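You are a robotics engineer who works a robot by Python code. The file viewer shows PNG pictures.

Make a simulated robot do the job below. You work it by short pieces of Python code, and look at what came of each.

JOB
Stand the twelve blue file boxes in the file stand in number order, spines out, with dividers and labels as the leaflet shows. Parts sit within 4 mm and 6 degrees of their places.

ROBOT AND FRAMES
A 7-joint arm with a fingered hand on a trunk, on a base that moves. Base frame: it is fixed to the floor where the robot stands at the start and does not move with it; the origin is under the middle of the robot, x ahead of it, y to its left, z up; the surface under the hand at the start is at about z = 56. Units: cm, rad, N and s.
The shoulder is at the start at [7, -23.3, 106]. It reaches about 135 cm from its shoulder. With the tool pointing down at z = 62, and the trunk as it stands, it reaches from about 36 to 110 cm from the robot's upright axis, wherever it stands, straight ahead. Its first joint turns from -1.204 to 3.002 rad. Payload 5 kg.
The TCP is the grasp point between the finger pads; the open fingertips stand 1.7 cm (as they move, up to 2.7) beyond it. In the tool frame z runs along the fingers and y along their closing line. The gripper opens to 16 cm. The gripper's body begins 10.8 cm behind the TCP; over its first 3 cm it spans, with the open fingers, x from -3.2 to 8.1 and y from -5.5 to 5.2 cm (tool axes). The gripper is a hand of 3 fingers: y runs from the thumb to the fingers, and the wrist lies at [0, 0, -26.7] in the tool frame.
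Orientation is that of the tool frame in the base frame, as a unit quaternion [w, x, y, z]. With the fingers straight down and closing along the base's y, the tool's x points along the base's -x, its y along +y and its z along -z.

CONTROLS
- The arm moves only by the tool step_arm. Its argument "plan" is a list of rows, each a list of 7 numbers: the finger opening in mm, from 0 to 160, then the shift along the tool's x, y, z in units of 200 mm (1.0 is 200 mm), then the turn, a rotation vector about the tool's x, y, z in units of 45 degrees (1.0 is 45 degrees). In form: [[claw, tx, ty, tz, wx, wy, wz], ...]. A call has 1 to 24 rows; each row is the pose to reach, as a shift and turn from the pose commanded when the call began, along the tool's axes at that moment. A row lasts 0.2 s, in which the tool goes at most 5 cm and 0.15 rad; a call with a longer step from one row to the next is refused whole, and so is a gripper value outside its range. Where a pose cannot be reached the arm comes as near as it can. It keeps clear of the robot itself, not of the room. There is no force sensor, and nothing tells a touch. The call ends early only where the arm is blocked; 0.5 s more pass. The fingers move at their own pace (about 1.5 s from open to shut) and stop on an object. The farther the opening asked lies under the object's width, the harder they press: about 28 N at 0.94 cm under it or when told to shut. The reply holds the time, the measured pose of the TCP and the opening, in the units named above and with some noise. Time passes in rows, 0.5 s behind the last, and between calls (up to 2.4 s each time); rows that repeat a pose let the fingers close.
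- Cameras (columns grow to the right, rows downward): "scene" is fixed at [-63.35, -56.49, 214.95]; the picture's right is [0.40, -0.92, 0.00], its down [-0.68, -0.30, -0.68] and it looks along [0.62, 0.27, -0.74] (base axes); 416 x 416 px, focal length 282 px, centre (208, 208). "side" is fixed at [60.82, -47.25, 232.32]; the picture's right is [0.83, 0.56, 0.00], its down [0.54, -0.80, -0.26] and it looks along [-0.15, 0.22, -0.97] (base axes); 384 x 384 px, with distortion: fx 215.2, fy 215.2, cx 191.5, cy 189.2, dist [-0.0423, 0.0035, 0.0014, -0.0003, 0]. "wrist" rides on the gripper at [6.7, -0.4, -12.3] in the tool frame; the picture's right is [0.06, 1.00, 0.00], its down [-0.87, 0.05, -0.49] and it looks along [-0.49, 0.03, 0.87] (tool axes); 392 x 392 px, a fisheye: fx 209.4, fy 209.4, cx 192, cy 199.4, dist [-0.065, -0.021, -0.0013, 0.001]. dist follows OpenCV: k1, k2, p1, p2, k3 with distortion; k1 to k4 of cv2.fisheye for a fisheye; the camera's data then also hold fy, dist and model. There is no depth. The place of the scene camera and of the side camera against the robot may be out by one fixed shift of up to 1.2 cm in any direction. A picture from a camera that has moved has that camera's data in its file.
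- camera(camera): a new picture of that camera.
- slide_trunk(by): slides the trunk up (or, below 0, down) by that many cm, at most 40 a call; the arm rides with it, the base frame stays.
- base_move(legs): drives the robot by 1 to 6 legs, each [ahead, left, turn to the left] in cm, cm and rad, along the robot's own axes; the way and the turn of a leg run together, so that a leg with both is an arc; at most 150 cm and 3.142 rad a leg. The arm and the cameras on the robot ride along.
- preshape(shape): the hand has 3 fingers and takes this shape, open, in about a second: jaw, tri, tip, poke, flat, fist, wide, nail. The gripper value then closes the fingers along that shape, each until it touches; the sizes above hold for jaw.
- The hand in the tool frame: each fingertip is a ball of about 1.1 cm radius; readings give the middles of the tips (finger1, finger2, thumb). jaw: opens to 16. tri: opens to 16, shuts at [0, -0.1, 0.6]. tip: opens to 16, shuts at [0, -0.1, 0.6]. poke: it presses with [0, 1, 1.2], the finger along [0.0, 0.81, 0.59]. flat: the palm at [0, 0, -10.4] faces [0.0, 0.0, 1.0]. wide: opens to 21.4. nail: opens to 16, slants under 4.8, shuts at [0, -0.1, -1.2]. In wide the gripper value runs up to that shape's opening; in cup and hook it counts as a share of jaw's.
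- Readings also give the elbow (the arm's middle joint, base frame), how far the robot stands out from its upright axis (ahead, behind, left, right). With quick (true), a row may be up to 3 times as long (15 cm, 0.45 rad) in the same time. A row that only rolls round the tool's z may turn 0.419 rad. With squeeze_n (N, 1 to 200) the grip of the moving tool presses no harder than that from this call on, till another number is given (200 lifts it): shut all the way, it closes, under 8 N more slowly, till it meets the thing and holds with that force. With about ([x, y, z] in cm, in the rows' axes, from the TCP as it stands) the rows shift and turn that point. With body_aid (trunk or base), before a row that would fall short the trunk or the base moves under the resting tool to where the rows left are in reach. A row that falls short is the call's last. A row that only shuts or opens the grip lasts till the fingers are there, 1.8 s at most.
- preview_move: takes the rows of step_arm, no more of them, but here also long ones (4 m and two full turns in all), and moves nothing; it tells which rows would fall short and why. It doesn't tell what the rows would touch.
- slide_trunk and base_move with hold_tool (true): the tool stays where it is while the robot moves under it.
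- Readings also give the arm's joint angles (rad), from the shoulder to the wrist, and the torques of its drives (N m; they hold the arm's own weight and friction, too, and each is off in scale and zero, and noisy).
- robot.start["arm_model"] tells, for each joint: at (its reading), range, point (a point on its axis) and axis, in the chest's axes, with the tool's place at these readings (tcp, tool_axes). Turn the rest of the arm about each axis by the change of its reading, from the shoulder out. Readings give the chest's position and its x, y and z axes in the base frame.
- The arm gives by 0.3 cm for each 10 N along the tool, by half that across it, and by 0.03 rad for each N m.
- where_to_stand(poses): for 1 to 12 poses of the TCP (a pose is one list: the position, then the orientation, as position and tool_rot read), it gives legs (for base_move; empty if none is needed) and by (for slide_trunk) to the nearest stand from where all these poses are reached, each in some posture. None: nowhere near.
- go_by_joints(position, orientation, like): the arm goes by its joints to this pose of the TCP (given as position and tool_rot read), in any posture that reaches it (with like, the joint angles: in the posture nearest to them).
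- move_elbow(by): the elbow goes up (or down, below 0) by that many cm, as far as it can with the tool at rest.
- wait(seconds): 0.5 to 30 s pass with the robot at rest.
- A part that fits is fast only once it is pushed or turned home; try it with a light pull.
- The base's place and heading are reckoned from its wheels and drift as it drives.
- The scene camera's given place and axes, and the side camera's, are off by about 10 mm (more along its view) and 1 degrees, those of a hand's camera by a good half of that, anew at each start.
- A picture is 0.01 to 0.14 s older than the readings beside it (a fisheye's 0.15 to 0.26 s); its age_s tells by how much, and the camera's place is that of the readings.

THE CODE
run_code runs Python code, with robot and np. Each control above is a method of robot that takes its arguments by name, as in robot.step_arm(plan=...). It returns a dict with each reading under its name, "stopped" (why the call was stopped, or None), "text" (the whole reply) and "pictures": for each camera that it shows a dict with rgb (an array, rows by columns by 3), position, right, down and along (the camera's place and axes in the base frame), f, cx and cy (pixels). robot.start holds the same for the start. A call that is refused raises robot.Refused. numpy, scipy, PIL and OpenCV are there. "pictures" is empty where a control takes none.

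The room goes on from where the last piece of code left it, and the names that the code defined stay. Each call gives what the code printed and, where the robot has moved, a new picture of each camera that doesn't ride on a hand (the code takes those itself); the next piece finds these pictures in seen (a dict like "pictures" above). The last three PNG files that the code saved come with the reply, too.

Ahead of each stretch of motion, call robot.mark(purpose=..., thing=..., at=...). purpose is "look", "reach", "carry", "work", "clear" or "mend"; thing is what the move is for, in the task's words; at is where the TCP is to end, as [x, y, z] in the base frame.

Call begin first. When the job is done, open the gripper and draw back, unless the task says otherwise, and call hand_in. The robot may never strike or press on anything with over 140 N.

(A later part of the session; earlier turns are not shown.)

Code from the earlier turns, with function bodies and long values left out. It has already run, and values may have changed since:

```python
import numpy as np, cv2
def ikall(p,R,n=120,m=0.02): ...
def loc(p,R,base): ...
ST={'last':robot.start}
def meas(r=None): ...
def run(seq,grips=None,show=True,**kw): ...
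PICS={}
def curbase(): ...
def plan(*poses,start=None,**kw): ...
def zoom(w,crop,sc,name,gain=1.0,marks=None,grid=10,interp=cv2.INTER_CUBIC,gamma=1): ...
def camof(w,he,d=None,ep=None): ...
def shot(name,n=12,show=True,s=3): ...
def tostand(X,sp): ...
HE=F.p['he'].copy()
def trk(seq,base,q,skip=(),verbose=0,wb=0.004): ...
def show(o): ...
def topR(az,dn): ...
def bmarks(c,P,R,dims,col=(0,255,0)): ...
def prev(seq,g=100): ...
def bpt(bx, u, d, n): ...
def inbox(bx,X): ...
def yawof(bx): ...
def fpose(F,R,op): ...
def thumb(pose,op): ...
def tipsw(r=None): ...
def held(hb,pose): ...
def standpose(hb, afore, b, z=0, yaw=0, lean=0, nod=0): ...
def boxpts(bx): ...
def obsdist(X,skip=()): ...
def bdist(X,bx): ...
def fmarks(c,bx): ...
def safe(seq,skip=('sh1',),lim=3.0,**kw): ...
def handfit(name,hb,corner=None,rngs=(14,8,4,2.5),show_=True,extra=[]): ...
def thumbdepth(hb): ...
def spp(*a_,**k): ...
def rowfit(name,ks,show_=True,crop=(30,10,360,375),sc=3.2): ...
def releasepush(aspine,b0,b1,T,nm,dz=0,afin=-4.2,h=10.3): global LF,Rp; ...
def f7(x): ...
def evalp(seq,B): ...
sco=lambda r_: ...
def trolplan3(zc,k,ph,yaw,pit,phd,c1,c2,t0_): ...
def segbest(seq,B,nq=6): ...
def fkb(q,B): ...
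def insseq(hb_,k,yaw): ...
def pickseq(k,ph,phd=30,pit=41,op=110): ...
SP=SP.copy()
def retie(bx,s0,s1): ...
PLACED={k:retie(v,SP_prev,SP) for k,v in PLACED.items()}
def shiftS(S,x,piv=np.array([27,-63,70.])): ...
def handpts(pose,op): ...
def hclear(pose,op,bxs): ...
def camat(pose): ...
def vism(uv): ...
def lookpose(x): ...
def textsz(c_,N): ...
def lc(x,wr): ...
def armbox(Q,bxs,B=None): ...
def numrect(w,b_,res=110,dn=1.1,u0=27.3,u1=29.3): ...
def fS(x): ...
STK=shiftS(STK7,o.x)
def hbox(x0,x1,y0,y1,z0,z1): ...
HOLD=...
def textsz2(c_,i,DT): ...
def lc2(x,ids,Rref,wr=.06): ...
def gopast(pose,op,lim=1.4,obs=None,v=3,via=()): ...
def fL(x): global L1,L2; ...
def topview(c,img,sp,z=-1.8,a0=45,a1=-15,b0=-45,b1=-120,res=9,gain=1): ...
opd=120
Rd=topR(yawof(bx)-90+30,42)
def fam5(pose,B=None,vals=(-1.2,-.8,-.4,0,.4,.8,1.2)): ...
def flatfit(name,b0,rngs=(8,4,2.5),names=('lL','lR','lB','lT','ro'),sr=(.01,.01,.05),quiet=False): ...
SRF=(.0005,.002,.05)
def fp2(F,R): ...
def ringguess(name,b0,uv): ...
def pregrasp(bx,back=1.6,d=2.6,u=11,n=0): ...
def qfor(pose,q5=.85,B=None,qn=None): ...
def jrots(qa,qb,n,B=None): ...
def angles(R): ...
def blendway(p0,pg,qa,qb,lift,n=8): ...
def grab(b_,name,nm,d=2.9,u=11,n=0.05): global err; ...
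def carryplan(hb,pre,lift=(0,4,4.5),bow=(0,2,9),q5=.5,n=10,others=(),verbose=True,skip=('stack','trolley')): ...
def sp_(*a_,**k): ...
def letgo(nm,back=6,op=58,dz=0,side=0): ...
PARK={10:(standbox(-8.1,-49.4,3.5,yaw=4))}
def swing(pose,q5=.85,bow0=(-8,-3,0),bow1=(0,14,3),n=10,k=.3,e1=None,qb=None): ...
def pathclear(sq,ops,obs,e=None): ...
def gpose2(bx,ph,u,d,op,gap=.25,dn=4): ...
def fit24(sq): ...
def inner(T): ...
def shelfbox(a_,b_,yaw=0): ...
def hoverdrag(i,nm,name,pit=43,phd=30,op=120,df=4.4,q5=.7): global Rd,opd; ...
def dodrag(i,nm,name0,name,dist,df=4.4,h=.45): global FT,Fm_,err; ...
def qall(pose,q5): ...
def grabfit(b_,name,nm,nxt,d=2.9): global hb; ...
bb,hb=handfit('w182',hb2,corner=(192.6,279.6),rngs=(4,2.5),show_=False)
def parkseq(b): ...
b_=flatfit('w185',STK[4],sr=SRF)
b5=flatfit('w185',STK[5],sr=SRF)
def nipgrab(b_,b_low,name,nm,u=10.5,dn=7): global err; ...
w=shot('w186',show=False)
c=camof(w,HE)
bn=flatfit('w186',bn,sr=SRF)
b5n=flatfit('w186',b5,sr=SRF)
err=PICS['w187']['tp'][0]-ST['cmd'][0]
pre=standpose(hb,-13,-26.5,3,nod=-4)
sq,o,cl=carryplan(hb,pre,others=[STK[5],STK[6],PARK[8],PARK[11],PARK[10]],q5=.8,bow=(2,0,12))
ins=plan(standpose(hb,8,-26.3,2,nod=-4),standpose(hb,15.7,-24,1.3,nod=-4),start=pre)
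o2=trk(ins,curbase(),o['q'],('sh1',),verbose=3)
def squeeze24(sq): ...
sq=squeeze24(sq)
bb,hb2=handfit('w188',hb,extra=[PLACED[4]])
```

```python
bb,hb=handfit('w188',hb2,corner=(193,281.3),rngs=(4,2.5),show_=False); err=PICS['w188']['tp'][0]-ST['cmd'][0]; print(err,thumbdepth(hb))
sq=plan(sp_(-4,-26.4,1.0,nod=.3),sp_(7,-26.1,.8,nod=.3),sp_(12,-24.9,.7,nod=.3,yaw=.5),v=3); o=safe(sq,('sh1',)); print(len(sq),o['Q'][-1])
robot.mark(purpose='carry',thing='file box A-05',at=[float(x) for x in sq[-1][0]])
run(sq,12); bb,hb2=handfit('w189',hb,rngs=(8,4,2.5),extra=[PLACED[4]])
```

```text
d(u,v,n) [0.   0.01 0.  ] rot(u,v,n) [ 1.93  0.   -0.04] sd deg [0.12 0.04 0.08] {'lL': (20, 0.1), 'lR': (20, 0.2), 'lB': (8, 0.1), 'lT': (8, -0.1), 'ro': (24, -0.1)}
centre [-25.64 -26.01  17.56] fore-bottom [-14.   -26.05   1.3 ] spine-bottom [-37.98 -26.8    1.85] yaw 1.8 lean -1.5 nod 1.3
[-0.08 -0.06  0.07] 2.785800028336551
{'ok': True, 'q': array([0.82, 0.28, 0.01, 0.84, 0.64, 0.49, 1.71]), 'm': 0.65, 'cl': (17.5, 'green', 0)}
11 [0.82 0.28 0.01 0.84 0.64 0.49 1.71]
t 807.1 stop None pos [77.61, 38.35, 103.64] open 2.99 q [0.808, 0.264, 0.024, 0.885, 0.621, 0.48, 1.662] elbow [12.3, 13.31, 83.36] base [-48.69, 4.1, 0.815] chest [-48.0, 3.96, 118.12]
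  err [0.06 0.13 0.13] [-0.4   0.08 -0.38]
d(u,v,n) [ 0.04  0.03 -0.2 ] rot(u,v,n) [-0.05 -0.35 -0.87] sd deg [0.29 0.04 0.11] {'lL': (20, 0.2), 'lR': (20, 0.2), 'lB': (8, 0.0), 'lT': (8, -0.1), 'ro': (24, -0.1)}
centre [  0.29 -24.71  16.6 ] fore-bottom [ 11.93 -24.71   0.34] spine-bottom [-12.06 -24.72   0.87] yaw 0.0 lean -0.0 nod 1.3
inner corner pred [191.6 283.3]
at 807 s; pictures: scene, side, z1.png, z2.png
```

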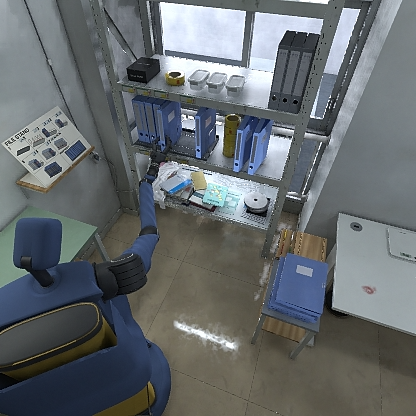

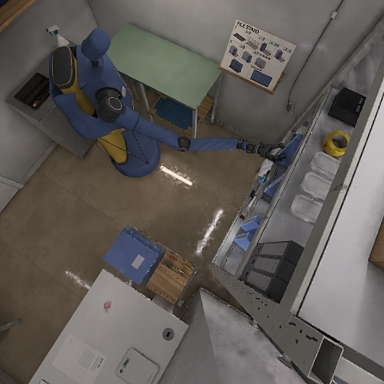

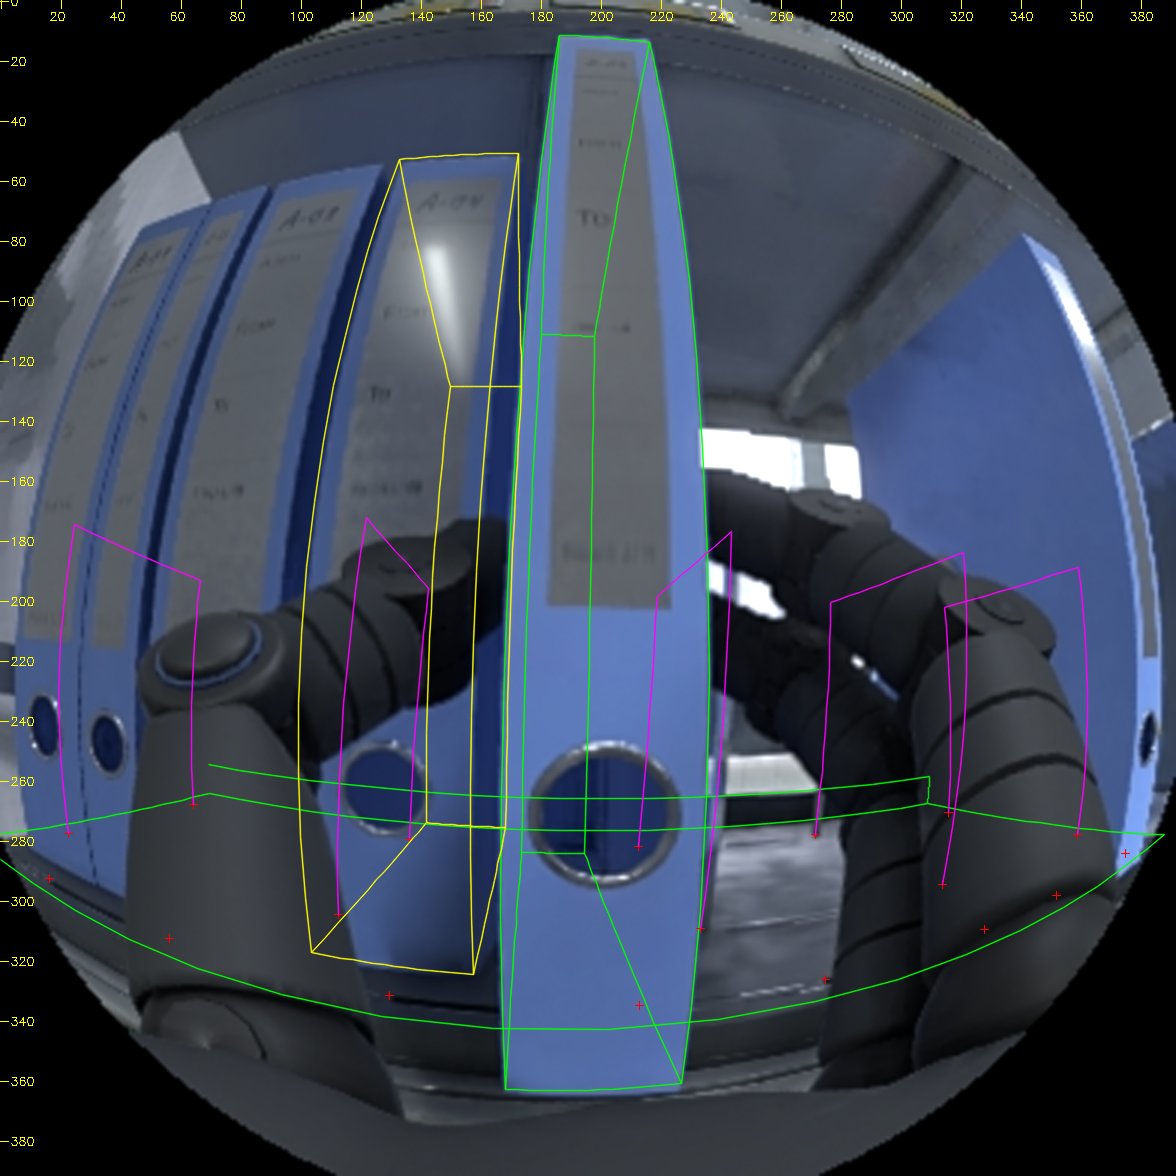

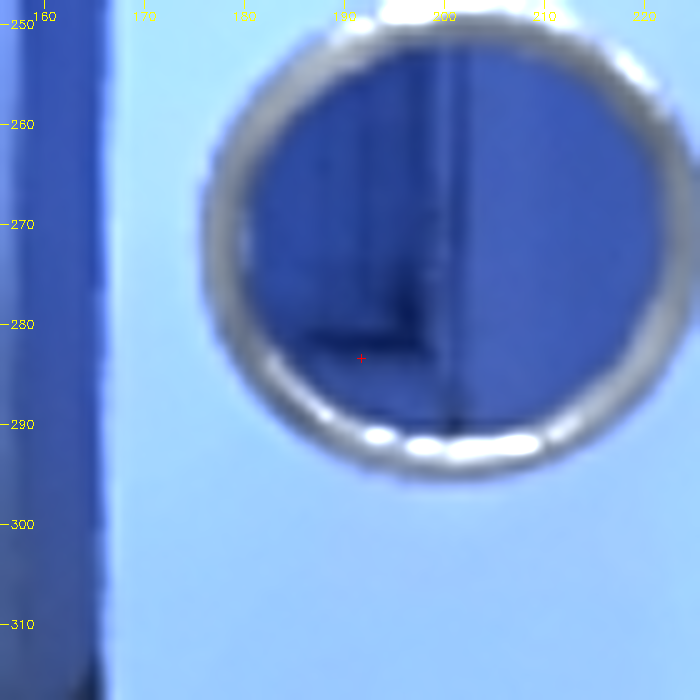

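```python
bb,hb=handfit('w189',hb2,corner=(198.3,282.7),rngs=(4,2.5),show_=False); err=PICS['w189']['tp'][0]-ST['cmd'][0]; td=thumbdepth(hb); print(err,td)
asp=-5.55-td
sq=plan(spp(asp-1.2,-23.9,.6,yaw=-1.5,nod=.8),spp(asp,-23.7,-.12,yaw=-1,nod=.9),v=1.3); o=safe(sq,('sh1',)); print(len(sq),pathclear(sq,31,[PLACED[4],PLACED[3]],err))
robot.mark(purpose='carry',thing='file box A-05',at=[float(x) for x in sq[-1][0]])
run(sq,12); bb,hb2=handfit('w190',hb,rngs=(8,4,2.5),extra=[PLACED[4]]); print(tostand(tipsw(),SP).round(2).tolist())
```

```text
d(u,v,n) [ 0.   -0.03 -0.  ] rot(u,v,n) [-2.67  0.    0.11] sd deg [0.12 0.04 0.1 ] {'lL': (20, 0.1), 'lR': (20, 0.1), 'lB': (8, -0.0), 'lT': (8, -0.3), 'ro': (24, -0.0)}
centre [  0.3  -25.27  16.63] fore-bottom [ 11.95 -25.83   0.39] spine-bottom [-12.01 -24.72   0.87] yaw -2.6 lean -0.0 nod 1.2
[0.05 0.13 0.07] 2.6638414257471954
{'ok': True, 'q': array([0.93, 0.27, 0.07, 0.61, 0.57, 0.64, 1.71]), 'm': 0.58, 'cl': (21.6, 'green', 4)}
hand clear [3.3, 2.2, 1.1, 0.5, 0.1]
5 0.1
t 808.4 stop None pos [81.13, 39.53, 102.69] open 2.99 q [0.916, 0.26, 0.058, 0.663, 0.579, 0.613, 1.696] elbow [14.74, 15.87, 88.08] base [-48.7, 4.09, 0.815] chest [-48.22, 3.95, 118.13]
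  err [-0.08 -0.05  0.16] [ 0.03 -0.21 -0.26]
d(u,v,n) [-0.04  0.02 -0.01] rot(u,v,n) [-0.01  0.05  0.65] sd deg [0.28 0.04 0.11] {'lL': (20, 0.2), 'lR': (20, 0.1), 'lB': (8, 0.1), 'lT': (8, -0.1), 'ro': (24, -0.1)}
centre [  3.72 -23.98  15.9 ] fore-bottom [ 15.71 -24.26  -0.11] spine-bottom [ -8.28 -23.72  -0.1 ] yaw -1.3 lean -0.0 nod 0.0
inner corner pred [198.3 281.7]
[[-6.2, -26.38, 12.0], [-4.34, -26.41, 9.8], [-5.47, -21.31, 10.78]]
at 808 s; pictures: scene, side, z1.png, z2.png
```

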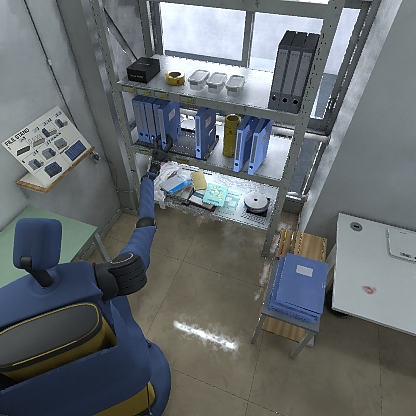

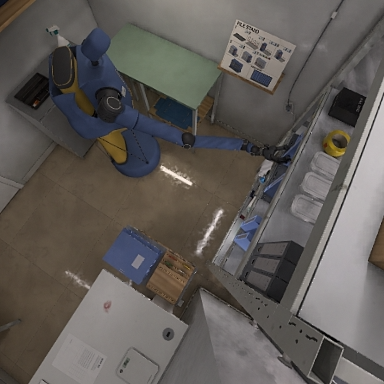

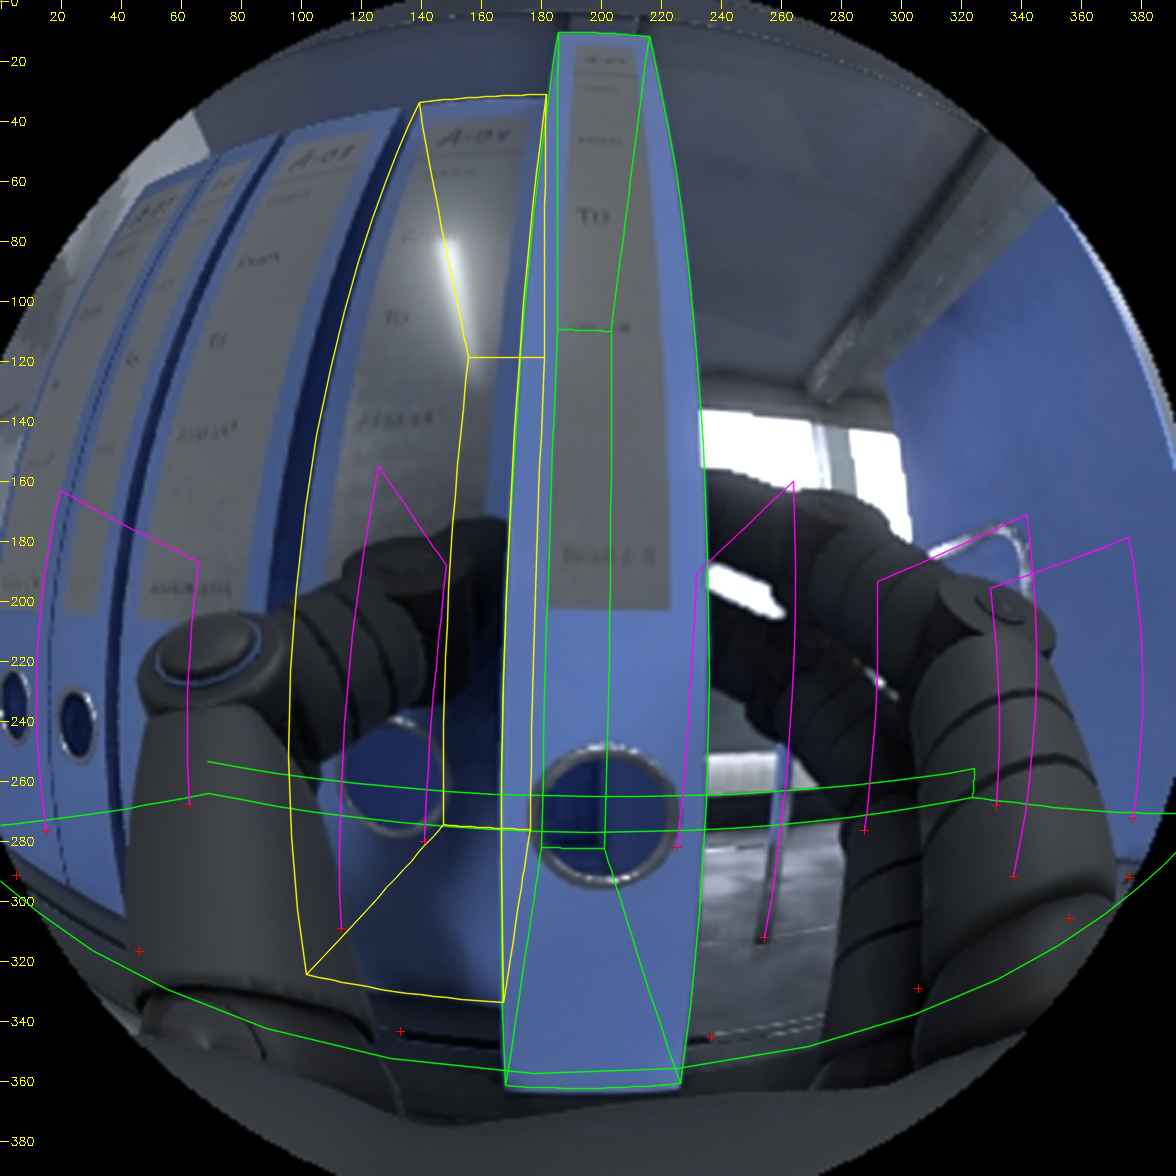

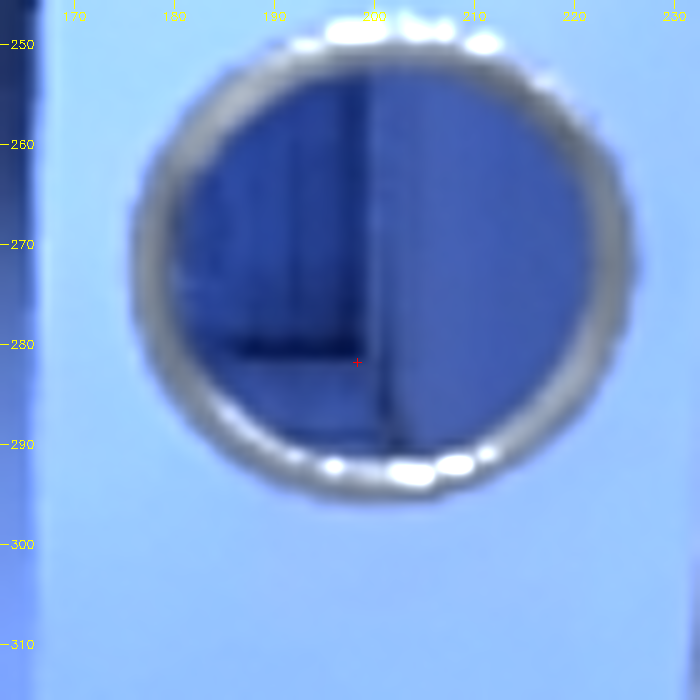

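```python
robot.mark(purpose='clear',thing='file box A-05',at=[float(x) for x in ST['cmd'][0]])
r=releasepush(-8.3,-24.25,-24.2,3.5,'A-05',dz=0.1); rowfit('w191',(4,5))
```

```text
{'ok': True, 'q': array([0.78, 0.26, 0.01, 0.91, 0.61, 0.48, 1.66]), 'm': 0.66, 'cl': (22.2, 'green', 3)}
before push [[-12.28, -23.94, 12.53], [-10.32, -23.97, 10.24], [-11.35, -21.11, 11.39]]
{'ok': True, 'q': array([0.91, 0.27, 0.04, 0.67, 0.58, 0.59, 1.7 ]), 'm': 0.63, 'cl': (21.8, 'green', 5)}
t 814.1 stop None pos [80.16, 40.46, 103.21] open 0.81 q [0.894, 0.265, 0.014, 0.717, 0.6, 0.562, 1.698] elbow [14.23, 15.2, 87.33] base [-48.7, 4.1, 0.815] chest [-48.11, 3.88, 117.96]
  err [-0.11  0.08 -0.05] [0.26 0.09 0.13]
after push [[-7.19, -24.19, 12.58], [-5.23, -24.22, 10.29], [-6.26, -21.23, 11.4]] [6.6 2.8 1.1]
4 spine bottom a -4.24 b -19.09 (off +0.16) z -0.11 | top off +0.21
5 spine bottom a -4.36 b -23.59 (off +0.41) z 0.00 | top off +0.45
at 814 s; pictures: scene, side, z1.png
```

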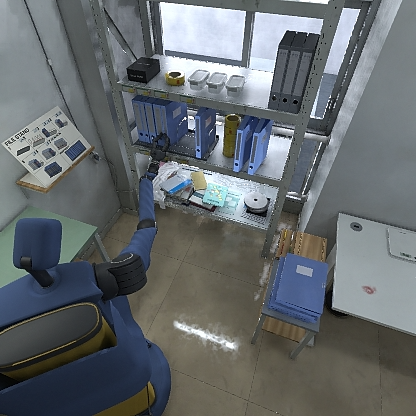

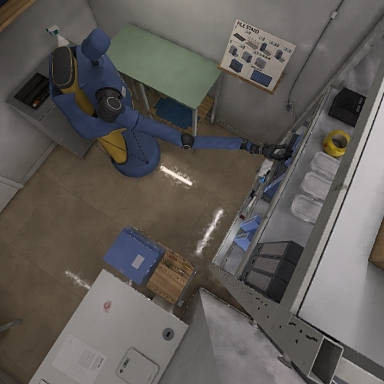

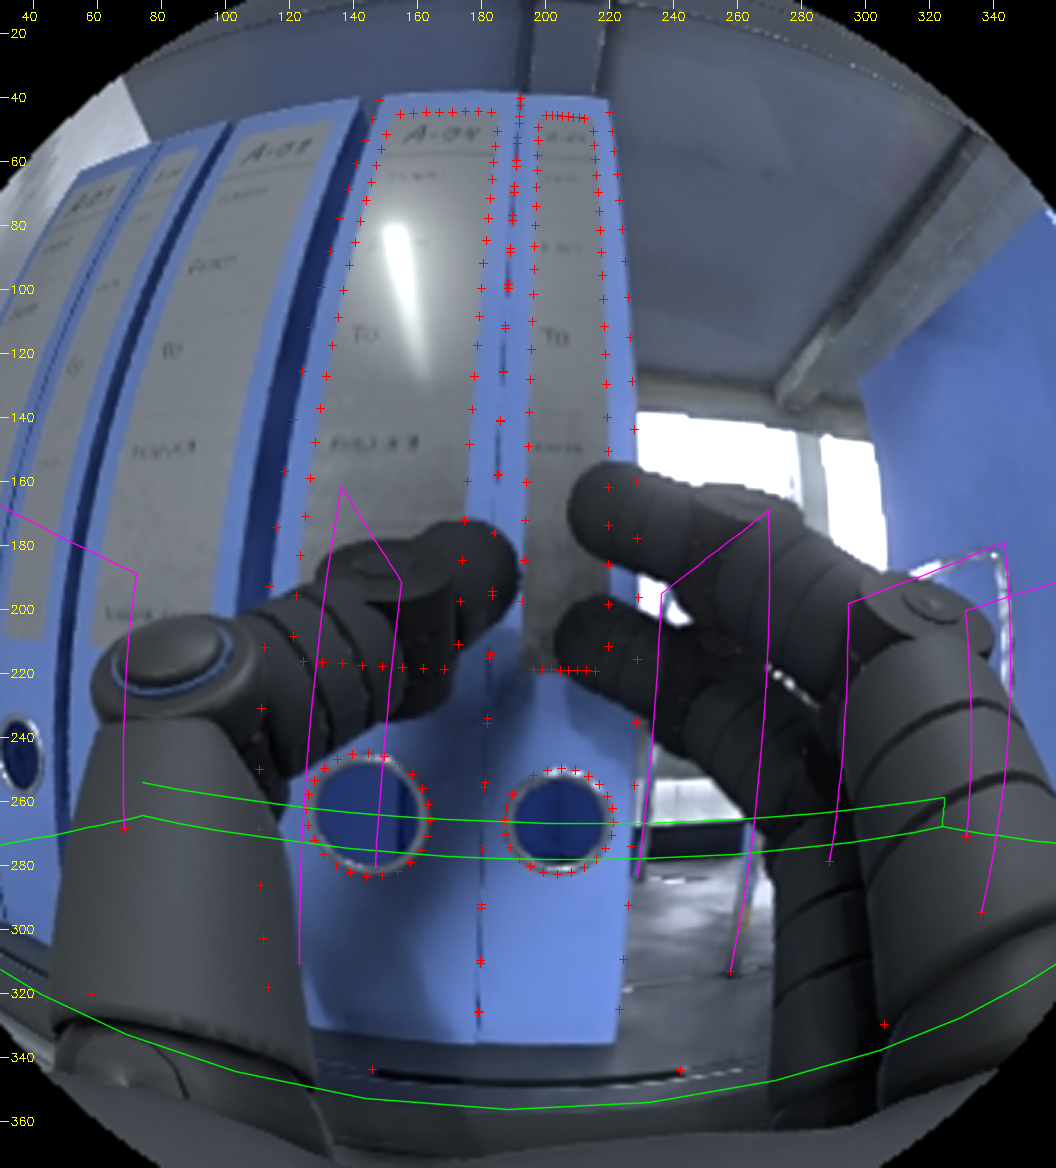

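```python
def hoverplan(i,pit=43,phd=30,op=120,df=4.4,u=15,q5s=(-.6,-.3,0,.3),bow0=(-10,-2,0)):
    global Rd,opd
    bx=STK[i]; opd=op; Rd=topR(yawof(bx)-90+phd,pit); Hv=fpose(bpt(bx,u,df-.5,3.3),Rd,op); obs=list(STK.values())+HOLD+list(PARK.values())+list(PLACED.values())
    print('thumb at drag',inbox(bx,thumb(fpose(bpt(bx,u,df,.45),Rd,op),op)),hclear(fpose(bpt(bx,u,df,.9),Rd,op),op,[STK[j] for j in STK if j>i]+HOLD)); out={}
    for q5 in q5s:
        Q=ikall(*loc(*Hv,curbase()),n=200,m=.03); Q=Q[(Q[:,0]<0)&(np.abs(Q[:,6])<2.2)]; qb=Q[np.abs(Q[:,4]-q5).argmin()]
        sq,o=swing(Hv,qb=qb,bow0=bow0,bow1=(0,9,8),e1=np.zeros(3)); sq=squeeze24(sq) if len(sq)>25 else fit24(sq); o=trk(sq,curbase(),ST['last']['joint angles'],('stack','trolley','sh1'))
        if o['ok']: print(q5,len(sq),'q5 range',o['Q'][:,4].min().round(2),o['Q'][:,4].max().round(2),o['q'],o['m'],o['cl']); out[q5]=sq
    return Hv,out,obs
Hv,opts,obs=hoverplan(5)
```

```text
thumb at drag [ 10.1  -4.1 -10. ] 1.1
{'ok': True, 'q': array([-0.95,  0.45,  1.2 ,  1.94, -0.91, -1.22,  2.11]), 'm': 0.21, 'cl': (23.4, 'green', 0)}
-0.6 27 q5 range -1.2 0.58 [-0.91  0.43  1.21  1.94 -0.89 -1.24  2.04] 0.23 (23.5, 'green', 0)
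{'ok': True, 'q': array([-0.62,  0.27,  1.31,  1.96, -0.49, -1.34,  1.32]), 'm': 0.4, 'cl': (23.5, 'green', 0)}
-0.3 27 q5 range -0.83 0.6 [-0.69  0.31  1.29  1.96 -0.66 -1.32  1.55] 0.4 (23.5, 'green', 0)
{'ok': True, 'q': array([-0.53,  0.22,  1.31,  1.97, -0.2 , -1.36,  0.96]), 'm': 0.39, 'cl': (23.3, 'green', 0)}
0 27 q5 range -0.11 0.69 [-0.5   0.21  1.31  1.97 -0.11 -1.36  0.86] 0.39 (23.4, 'green', 0)
{'ok': True, 'q': array([-0.34,  0.19,  1.3 ,  1.97,  0.42, -1.35,  0.22]), 'm': 0.4, 'cl': (23.2, 'green', 0)}
0.3 27 q5 range 0.49 1.05 [-0.31  0.18  1.31  1.96  0.49 -1.34  0.13] 0.41 (23.3, 'green', 0)
at 814 s; pictures: none, as the robot has not moved
```

```python
def hovergo(i,nm,name,sq,Hv,obs,prevnm=None):
    ops=list(np.interp(np.arange(len(sq)),[0,3,10],[ST['grip'],ST['grip'],opd])); cl=pathclear(sq[1:],ops[1:],obs,np.zeros(3)); o=safe(sq,('stack','trolley','sh1')); assert cl>.9 and armbox(o['Q'],obs)>3
    k=max(0,len(sq)-24)
    if k: robot.mark(purpose='clear',thing='file box '+(prevnm or nm),at=[float(x) for x in sq[k-1][0]]); run(sq[:k],ops[:k],show=False)
    robot.mark(purpose='reach',thing='file box '+nm,at=[float(x) for x in Hv[0]])
    run(sq[k:],ops[k:]); w=shot(name,show=False); c=camof(w,HE); STK[i]=flatfit(name,STK[i],sr=SRF)
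    if i+1 in STK: STK[i+1]=flatfit(name,STK[i+1],sr=SRF)
    zoom(w,(0,0,392,392),3,'z1.png',marks=sum([fmarks(c,STK[j]) for j in (i,i+1) if j in STK],[])+bmarks(c,*STK[i]),gain=1.2,grid=20)
Hv,opts,obs=hoverplan(5,q5s=(.1,)); hovergo(5,'A-07','w192',opts[.1],Hv,obs,'A-05')
```

```text
thumb at drag [ 10.1  -4.1 -10. ] 1.1
{'ok': True, 'q': array([-0.42,  0.19,  1.3 ,  1.97,  0.17, -1.36,  0.53]), 'm': 0.4, 'cl': (23.2, 'green', 0)}
0.1 27 q5 range 0.18 0.76 [-0.42  0.19  1.3   1.97  0.18 -1.36  0.51] 0.4 (23.3, 'green', 0)
hand clear [4.7, 8.3, 10.8, 9.6, 10.5, 13.1, 14.9, 17.6, 20.6, 21.1, 22.4, 24.4, 26.7, 29.3, 31.7, 29.5, 25.4, 21.6, 18.0, 14.5, 11.3, 7.7, 4.5, 2.9, 2.5, 1.6]
{'ok': True, 'q': array([-0.42,  0.19,  1.3 ,  1.97,  0.18, -1.36,  0.51]), 'm': 0.4, 'cl': (23.3, 'green', 0)}
t 821.3 stop None pos [25.12, -63.22, 68.31] open 11.85 q [-0.468, 0.194, 1.283, 1.991, 0.098, -1.36, 0.644] elbow [-33.27, -34.16, 68.82] base [-48.7, 4.09, 0.815] chest [-48.45, 3.47, 118.22]
  err [ 0.12 -0.06 -0.1 ] [ 0.   -0.14  0.04]
d(u,v,n) [0.08 0.08 0.08] rot(u,v,n) [0.01 0.   0.04] sd deg [0.03 0.08 0.13] {'lL': (20, 0.7), 'lR': (20, 0.5), 'lB': (8, 0.2), 'lT': (8, -0.2), 'ro': (24, 0.1)}
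  spine@11 [ 23.78 -63.88  68.29] yaw 2.6 n [ 0. -0.  1.]
d(u,v,n) [0.33 0.53 0.03] rot(u,v,n) [ 0.01  0.07 -0.98] sd deg [0.03 0.12 0.12] {'lL': (20, 0.6), 'lR': (20, 0.4), 'lB': (8, 0.2), 'lT': (8, -0.2), 'ro': (24, 0.6)}
  spine@11 [ 22.06 -61.55  64.81] yaw 4.2 n [ 0. -0.  1.]
at 821 s; pictures: scene, side, z1.png
```

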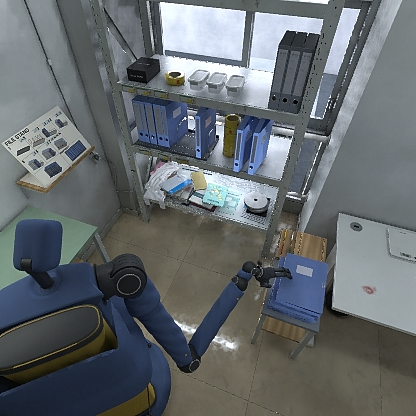

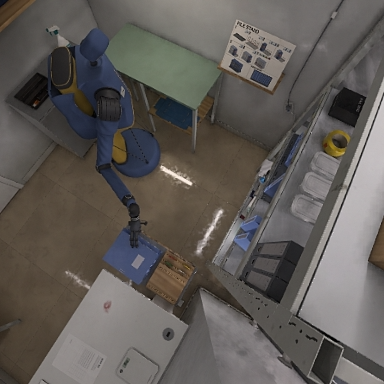

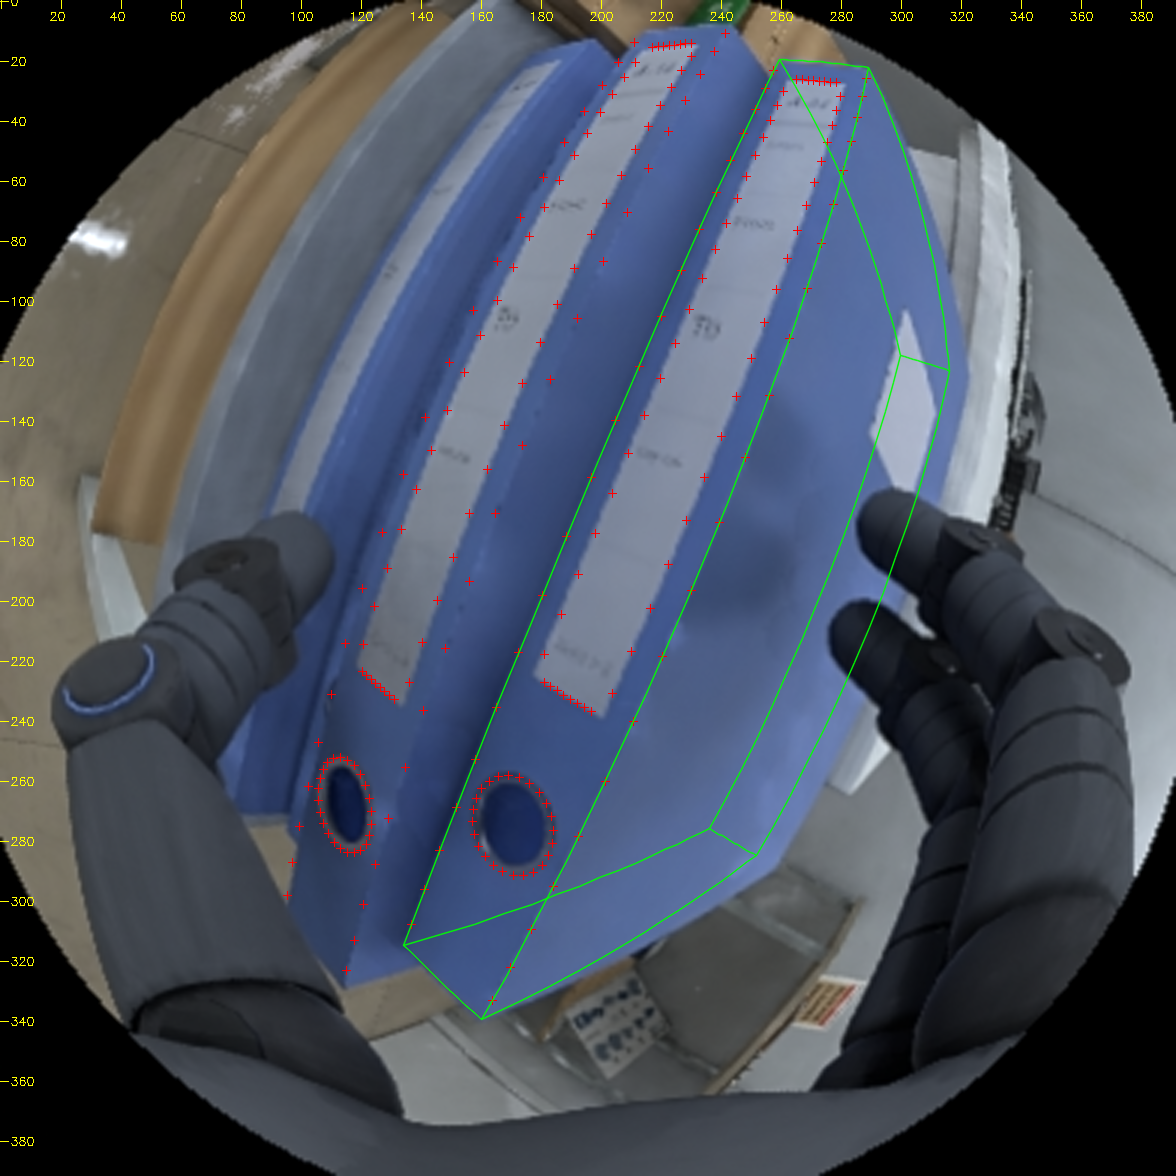

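```python
bn=dodrag(5,'A-07','w192','w193',8.3,h=.38)
```

```text
{'ok': True, 'q': array([-0.65,  0.24,  1.01,  2.04,  0.33, -1.4 ,  0.77]), 'm': 0.47, 'cl': (31.3, 'desk', 2)}
thumb clear 1.1
t 823.7 stop None pos [24.7, -55.2, 66.04] open 12.01 q [-0.689, 0.26, 0.974, 2.07, 0.37, -1.408, 0.798] elbow [-36.54, -42.55, 75.68] base [-48.69, 4.1, 0.815] chest [-48.43, 3.47, 118.11]
  err [0.02 0.06 0.1 ] [-0.4  -0.41 -0.04]
[-8.2 -0.4 -2.6] [[0.040000000000000036, -0.040000000000000036, 0.10999999999999999], [0.010000000000000009, -0.1800000000000006, -0.030000000000000027], [0.0, 0.0, 0.0]]
d(u,v,n) [ 0.03  0.93 -0.19] rot(u,v,n) [ 0.   -0.08 -0.85] sd deg [0.03 0.07 0.14] {'lL': (20, 0.4), 'lR': (20, 0.4), 'lB': (8, 0.4), 'lT': (8, -0.2), 'ro': (24, 0.1)}
  spine@11 [ 23.44 -55.67  68.11] yaw 1.8 n [ 0. -0.  1.]
d(u,v,n) [-0.07 -0.    0.05] rot(u,v,n) [-0.   -0.01 -2.55] sd deg [0.03 0.11 0.32] {'lL': (20, 0.0), 'lB': (8, -0.0), 'ro': (0, None)}
  spine@11 [ 21.99 -61.6   64.87] yaw 1.7 n [ 0. -0.  1.]
overhang [12.6 -5.9  3.2]
moved [11.  -8.2 -0.2] [[16.3, 3.3, 0.8], [13.6, 4.7, 0.9], [9.9, -4.3, -9.5]]
at 824 s; pictures: scene, side, z1.png
```

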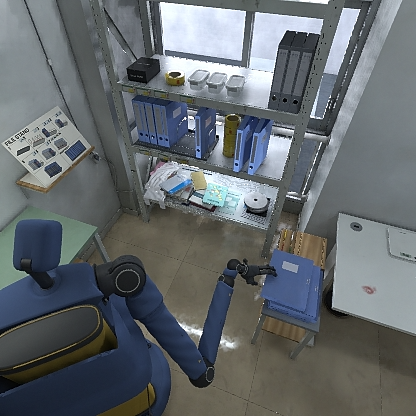

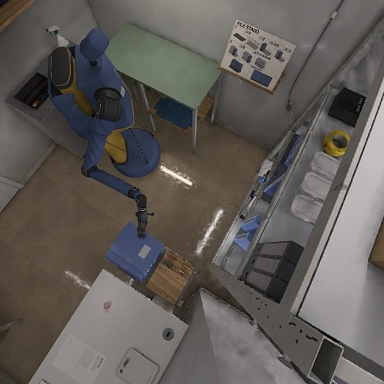

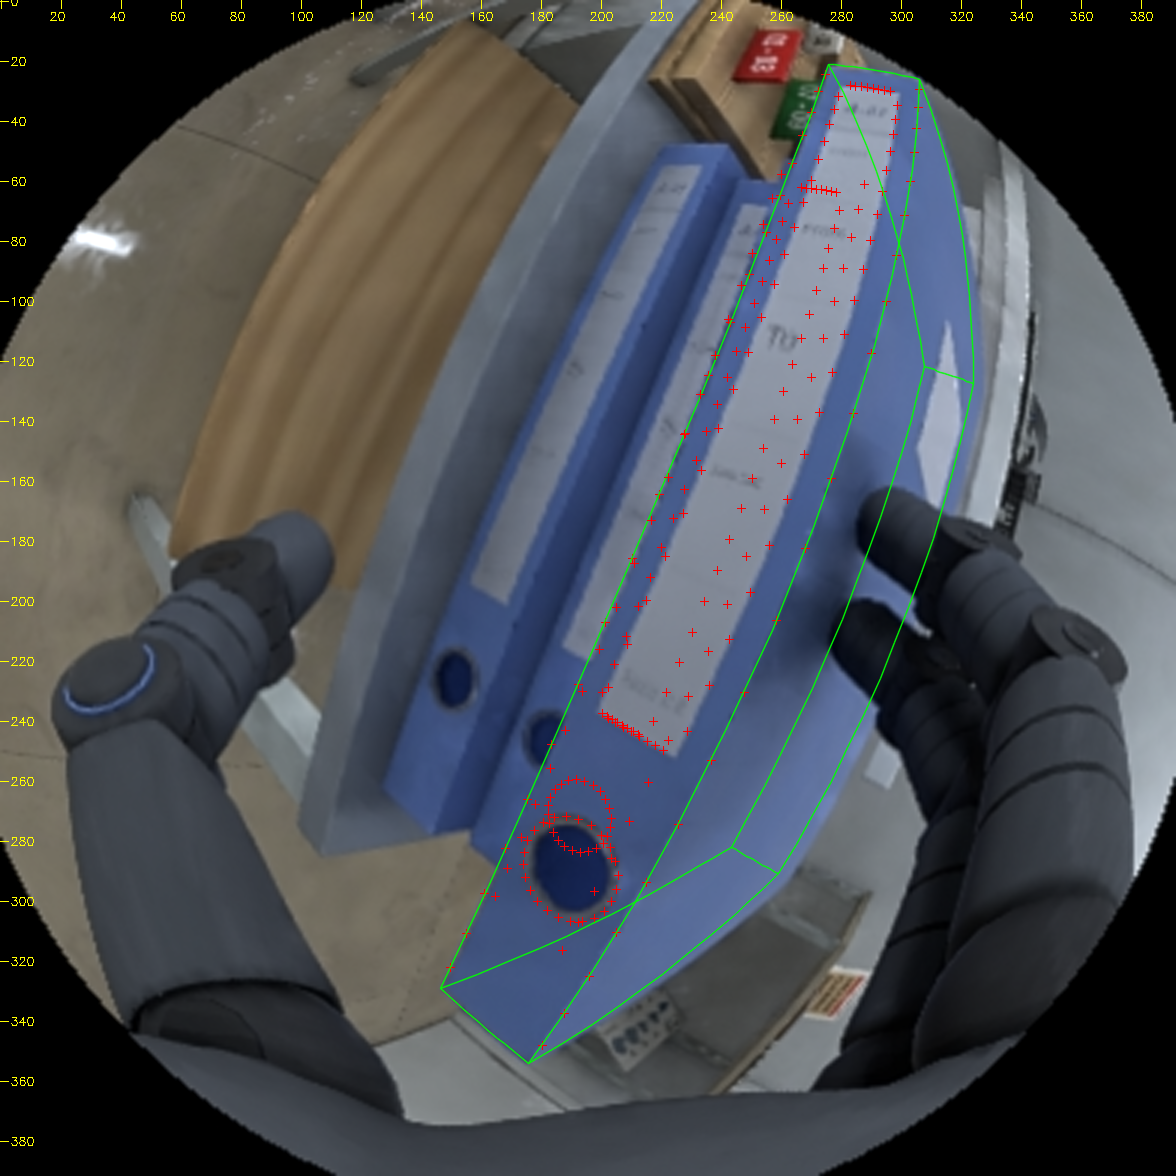

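```python
def levelto(i,bm,nm,name,q5=.95):
    global err
    STK[i]=bm; pg=pregrasp(bm); qa=np.array(ST['last']['joint angles']); err=meas()[0]-ST['cmd'][0]; err[2]-=.2; p0=(ST['cmd'][0]+err,ST['cmd'][1]); obs=list(STK.values())+HOLD
    Wy=blendway(p0,pg,qa,qall(pg,q5),lambda t,dj:dj*[.5,0,0]+np.array([0,.3,1.3])*min(1,t/.12)*(1-t),n=8); sq=[(p_-err,R_) for p_,R_ in Wy]; ops=list(np.interp(np.arange(len(sq)),[0,1,len(sq)-1],[opd,opd-6,62]))
    o=safe(sq,('stack','trolley')); cl=[float(hclear(p_,g_,obs)) for p_,g_ in zip(Wy,ops)]; print(cl); assert min(cl)>.7
    robot.mark(purpose='reach',thing='file box '+nm,at=[float(x) for x in pg[0]])
    run(sq,ops); w=shot(name,show=False); c=camof(w,HE); b_=flatfit(name,bm,sr=SRF); mk_=fmarks(c,b_); print(inbox(b_,tipsw()).tolist())
    if i+1 in STK: bl=flatfit(name,STK[i+1],sr=SRF); print('overhang',inbox(bl,bpt(b_,11,0,0))); mk_+=fmarks(c,bl)
    else: bl=None
    zoom(w,(0,0,392,392),2.5,'z1.png',marks=mk_,gain=1.2,grid=20); return b_,bl
b_,bl=levelto(5,(bn[0]+[0,0,.15],bn[1],bn[2]),'A-07','w194')
```

```text
{'ok': True, 'q': array([-0.61,  0.12,  0.74,  1.9 ,  1.07, -0.4 ,  0.28]), 'm': 0.4, 'cl': (39.8, 'desk', 0)}
[1.4, 1.6, 1.7, 1.7, 1.8, 1.7, 1.6, 1.5]
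t 825.9 stop None pos [23.24, -56.25, 68.38] open 6.15 q [-0.709, 0.237, 0.593, 1.909, 1.25, -0.471, 0.332] elbow [-38.77, -41.53, 74.95] base [-48.69, 4.09, 0.815] chest [-48.42, 3.46, 118.06]
  err [0.12 0.04 0.02] [ 0.22 -0.22  0.23]
d(u,v,n) [ 0.09  0.26 -0.12] rot(u,v,n) [-0.   -0.04 -0.15] sd deg [0.03 0.06 0.15] {'lL': (20, 0.6), 'lR': (20, 0.7), 'lB': (8, 0.4), 'lT': (8, -0.2), 'ro': (24, 0.2)}
  spine@11 [ 23.51 -55.41  68.14] yaw 1.6 n [ 0. -0.  1.]
[[12.3, 0.5, 2.6], [9.7, 2.2, 2.6], [10.9, 1.1, -5.6]]
d(u,v,n) [ 0.    0.23 -0.16] rot(u,v,n) [ 0.   -0.08 -0.39] sd deg [0.03 0.09 0.29] {'lL': (17, 0.5), 'lR': (20, 0.4), 'lB': (8, 0.5), 'lT': (8, -0.1), 'ro': (21, 0.3)}
  spine@11 [ 22.05 -61.32  64.66] yaw 3.8 n [-0. -0.  1.]
overhang [12.9 -5.8  3.5]
at 826 s; pictures: scene, side, z1.png
```

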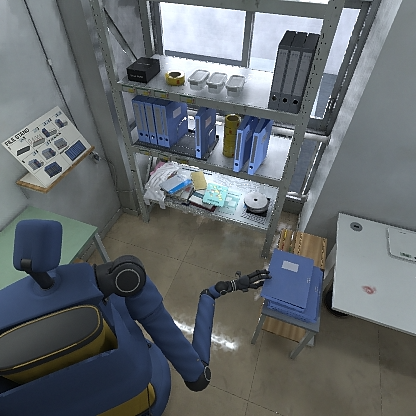

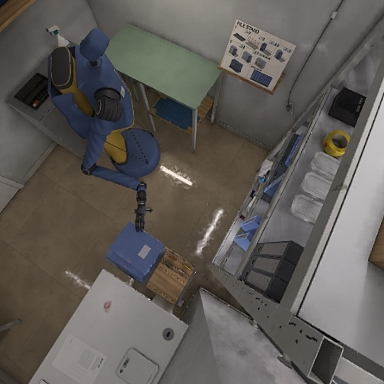

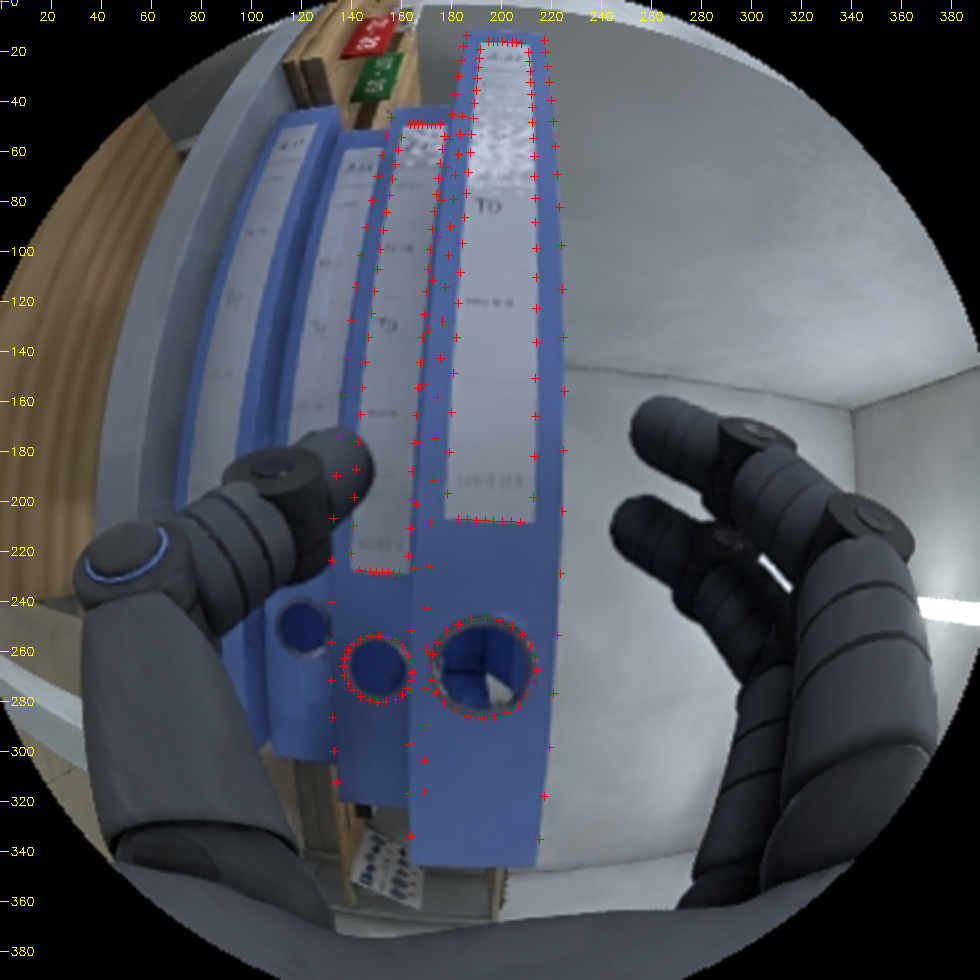

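```python
STK[6]=bl; bb=grabfit(b_,'w194','A-07','w195'); del STK[5]
def docarry(nm,name,pre,q5=.7,lift=(0,4,4.5),bow=(0,0,12),lim=4.5,extra=[]):
    global err
    err=meas()[0]-ST['cmd'][0]; oth=list(STK.values())+HOLD+list(PARK.values())+list(PLACED.values())
    sq,o,cl=carryplan(hb,pre,others=oth,q5=q5,bow=bow,lift=lift,verbose=False); sq=squeeze24(sq) if len(sq)>25 else fit24(sq); o=safe(sq,('stack','trolley','sh1'))
    c1=[min(bdist(boxpts(held(hb,(p_+err,R_))),b_) for b_ in oth) for p_,R_ in sq]; c2=[obsdist(boxpts(held(hb,(p_+err,R_))),('stack','trolley'))[0] for p_,R_ in sq]; print(len(sq),c1,c2); assert min(c1[2:-3])>lim and min(c2)>2.5
    robot.mark(purpose='carry',thing='file box '+nm,at=[float(x) for x in pre[0]])
    run(sq,12); bb,hb2=handfit(name,hb,extra=extra); print(thumbdepth(hb2)); return bb,hb2
bb,hb2=docarry('A-07 (to stand aside until its turn)','w196',standpose(hb,-13.5,-36.8,3,nod=-4),extra=[PLACED[5]])
```

```text
{'ok': True, 'q': array([-0.71,  0.24,  0.63,  1.87,  1.2 , -0.48,  0.37]), 'm': 0.25, 'cl': (39.9, 'desk', 1)}
t 827.9 stop None pos [23.34, -57.99, 68.26] open 3.12 q [-0.689, 0.206, 0.656, 1.892, 1.171, -0.452, 0.347] elbow [-39.64, -39.96, 74.22] base [-48.69, 4.1, 0.815] chest [-48.58, 3.47, 118.11]
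  err [ 0.13 -0.07  0.08] [ 0.24 -0.    0.26]
[[12.3, 2.2, 1.0], [9.8, 3.9, 0.9], [10.9, 2.9, -4.2]]
d(u,v,n) [-0.07 -0.03  0.17] rot(u,v,n) [-0.05  0.19  0.13] sd deg [0.18 0.06 0.13] {'lL': (20, 0.6), 'lR': (20, 0.6), 'lB': (8, 0.3), 'lT': (8, -0.4), 'ro': (24, 0.1)}
[[12.4, 2.2, 0.8], [9.9, 3.9, 0.7], [10.9, 2.9, -4.3]]
{'ok': True, 'q': array([0.24, 0.3 , 0.05, 1.79, 0.66, 0.14, 1.51]), 'm': 0.2, 'cl': (23.6, 'green', 27)}
{'ok': True, 'q': array([0.24, 0.27, 0.09, 1.79, 0.61, 0.15, 1.49]), 'm': 0.2, 'cl': (23.6, 'green', 22)}
23 [2.0, 5.3, 8.0, 9.9, 11.2, 12.2, 13.0, 14.4, 16.6, 19.6, 16.0, 13.2, 11.4, 9.2, 8.9, 10.6, 13.2, 9.2, 7.5, 7.5, 7.9, 9.1, 10.5] [11.9, 15.0, 18.5, 22.0, 24.6, 27.6, 26.3, 23.6, 21.1, 19.3, 17.9, 17.2, 17.1, 16.7, 15.8, 14.5, 12.9, 11.0, 9.1, 7.1, 5.1, 4.2, 4.4]
t 833.6 stop None pos [51.93, 24.41, 104.45] open 3.12 q [0.237, 0.312, 0.017, 1.81, 0.688, 0.117, 1.497] elbow [-3.27, -7.26, 67.21] base [-48.69, 4.1, 0.815] chest [-48.25, 3.9, 118.17]
  err [-0.17 -0.17  0.09] [ 0.03  0.21 -0.03]
d(u,v,n) [ 0.23 -0.02  0.09] rot(u,v,n) [ 0.03  0.75 -4.4 ] sd deg [0.29 0.05 0.11] {'lL': (20, -0.0), 'lR': (20, -0.0), 'lB': (8, -0.1), 'lT': (8, -0.0), 'ro': (24, -0.2)}
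centre [-26.37 -36.84  17.41] fore-bottom [-14.56 -37.07   1.27] spine-bottom [-38.55 -37.04   1.55] yaw -0.1 lean -0.7 nod 0.7
inner corner pred [196.9 282.3]
2.7768099464556
at 834 s; pictures: scene, side, z1.png, z2.png
```

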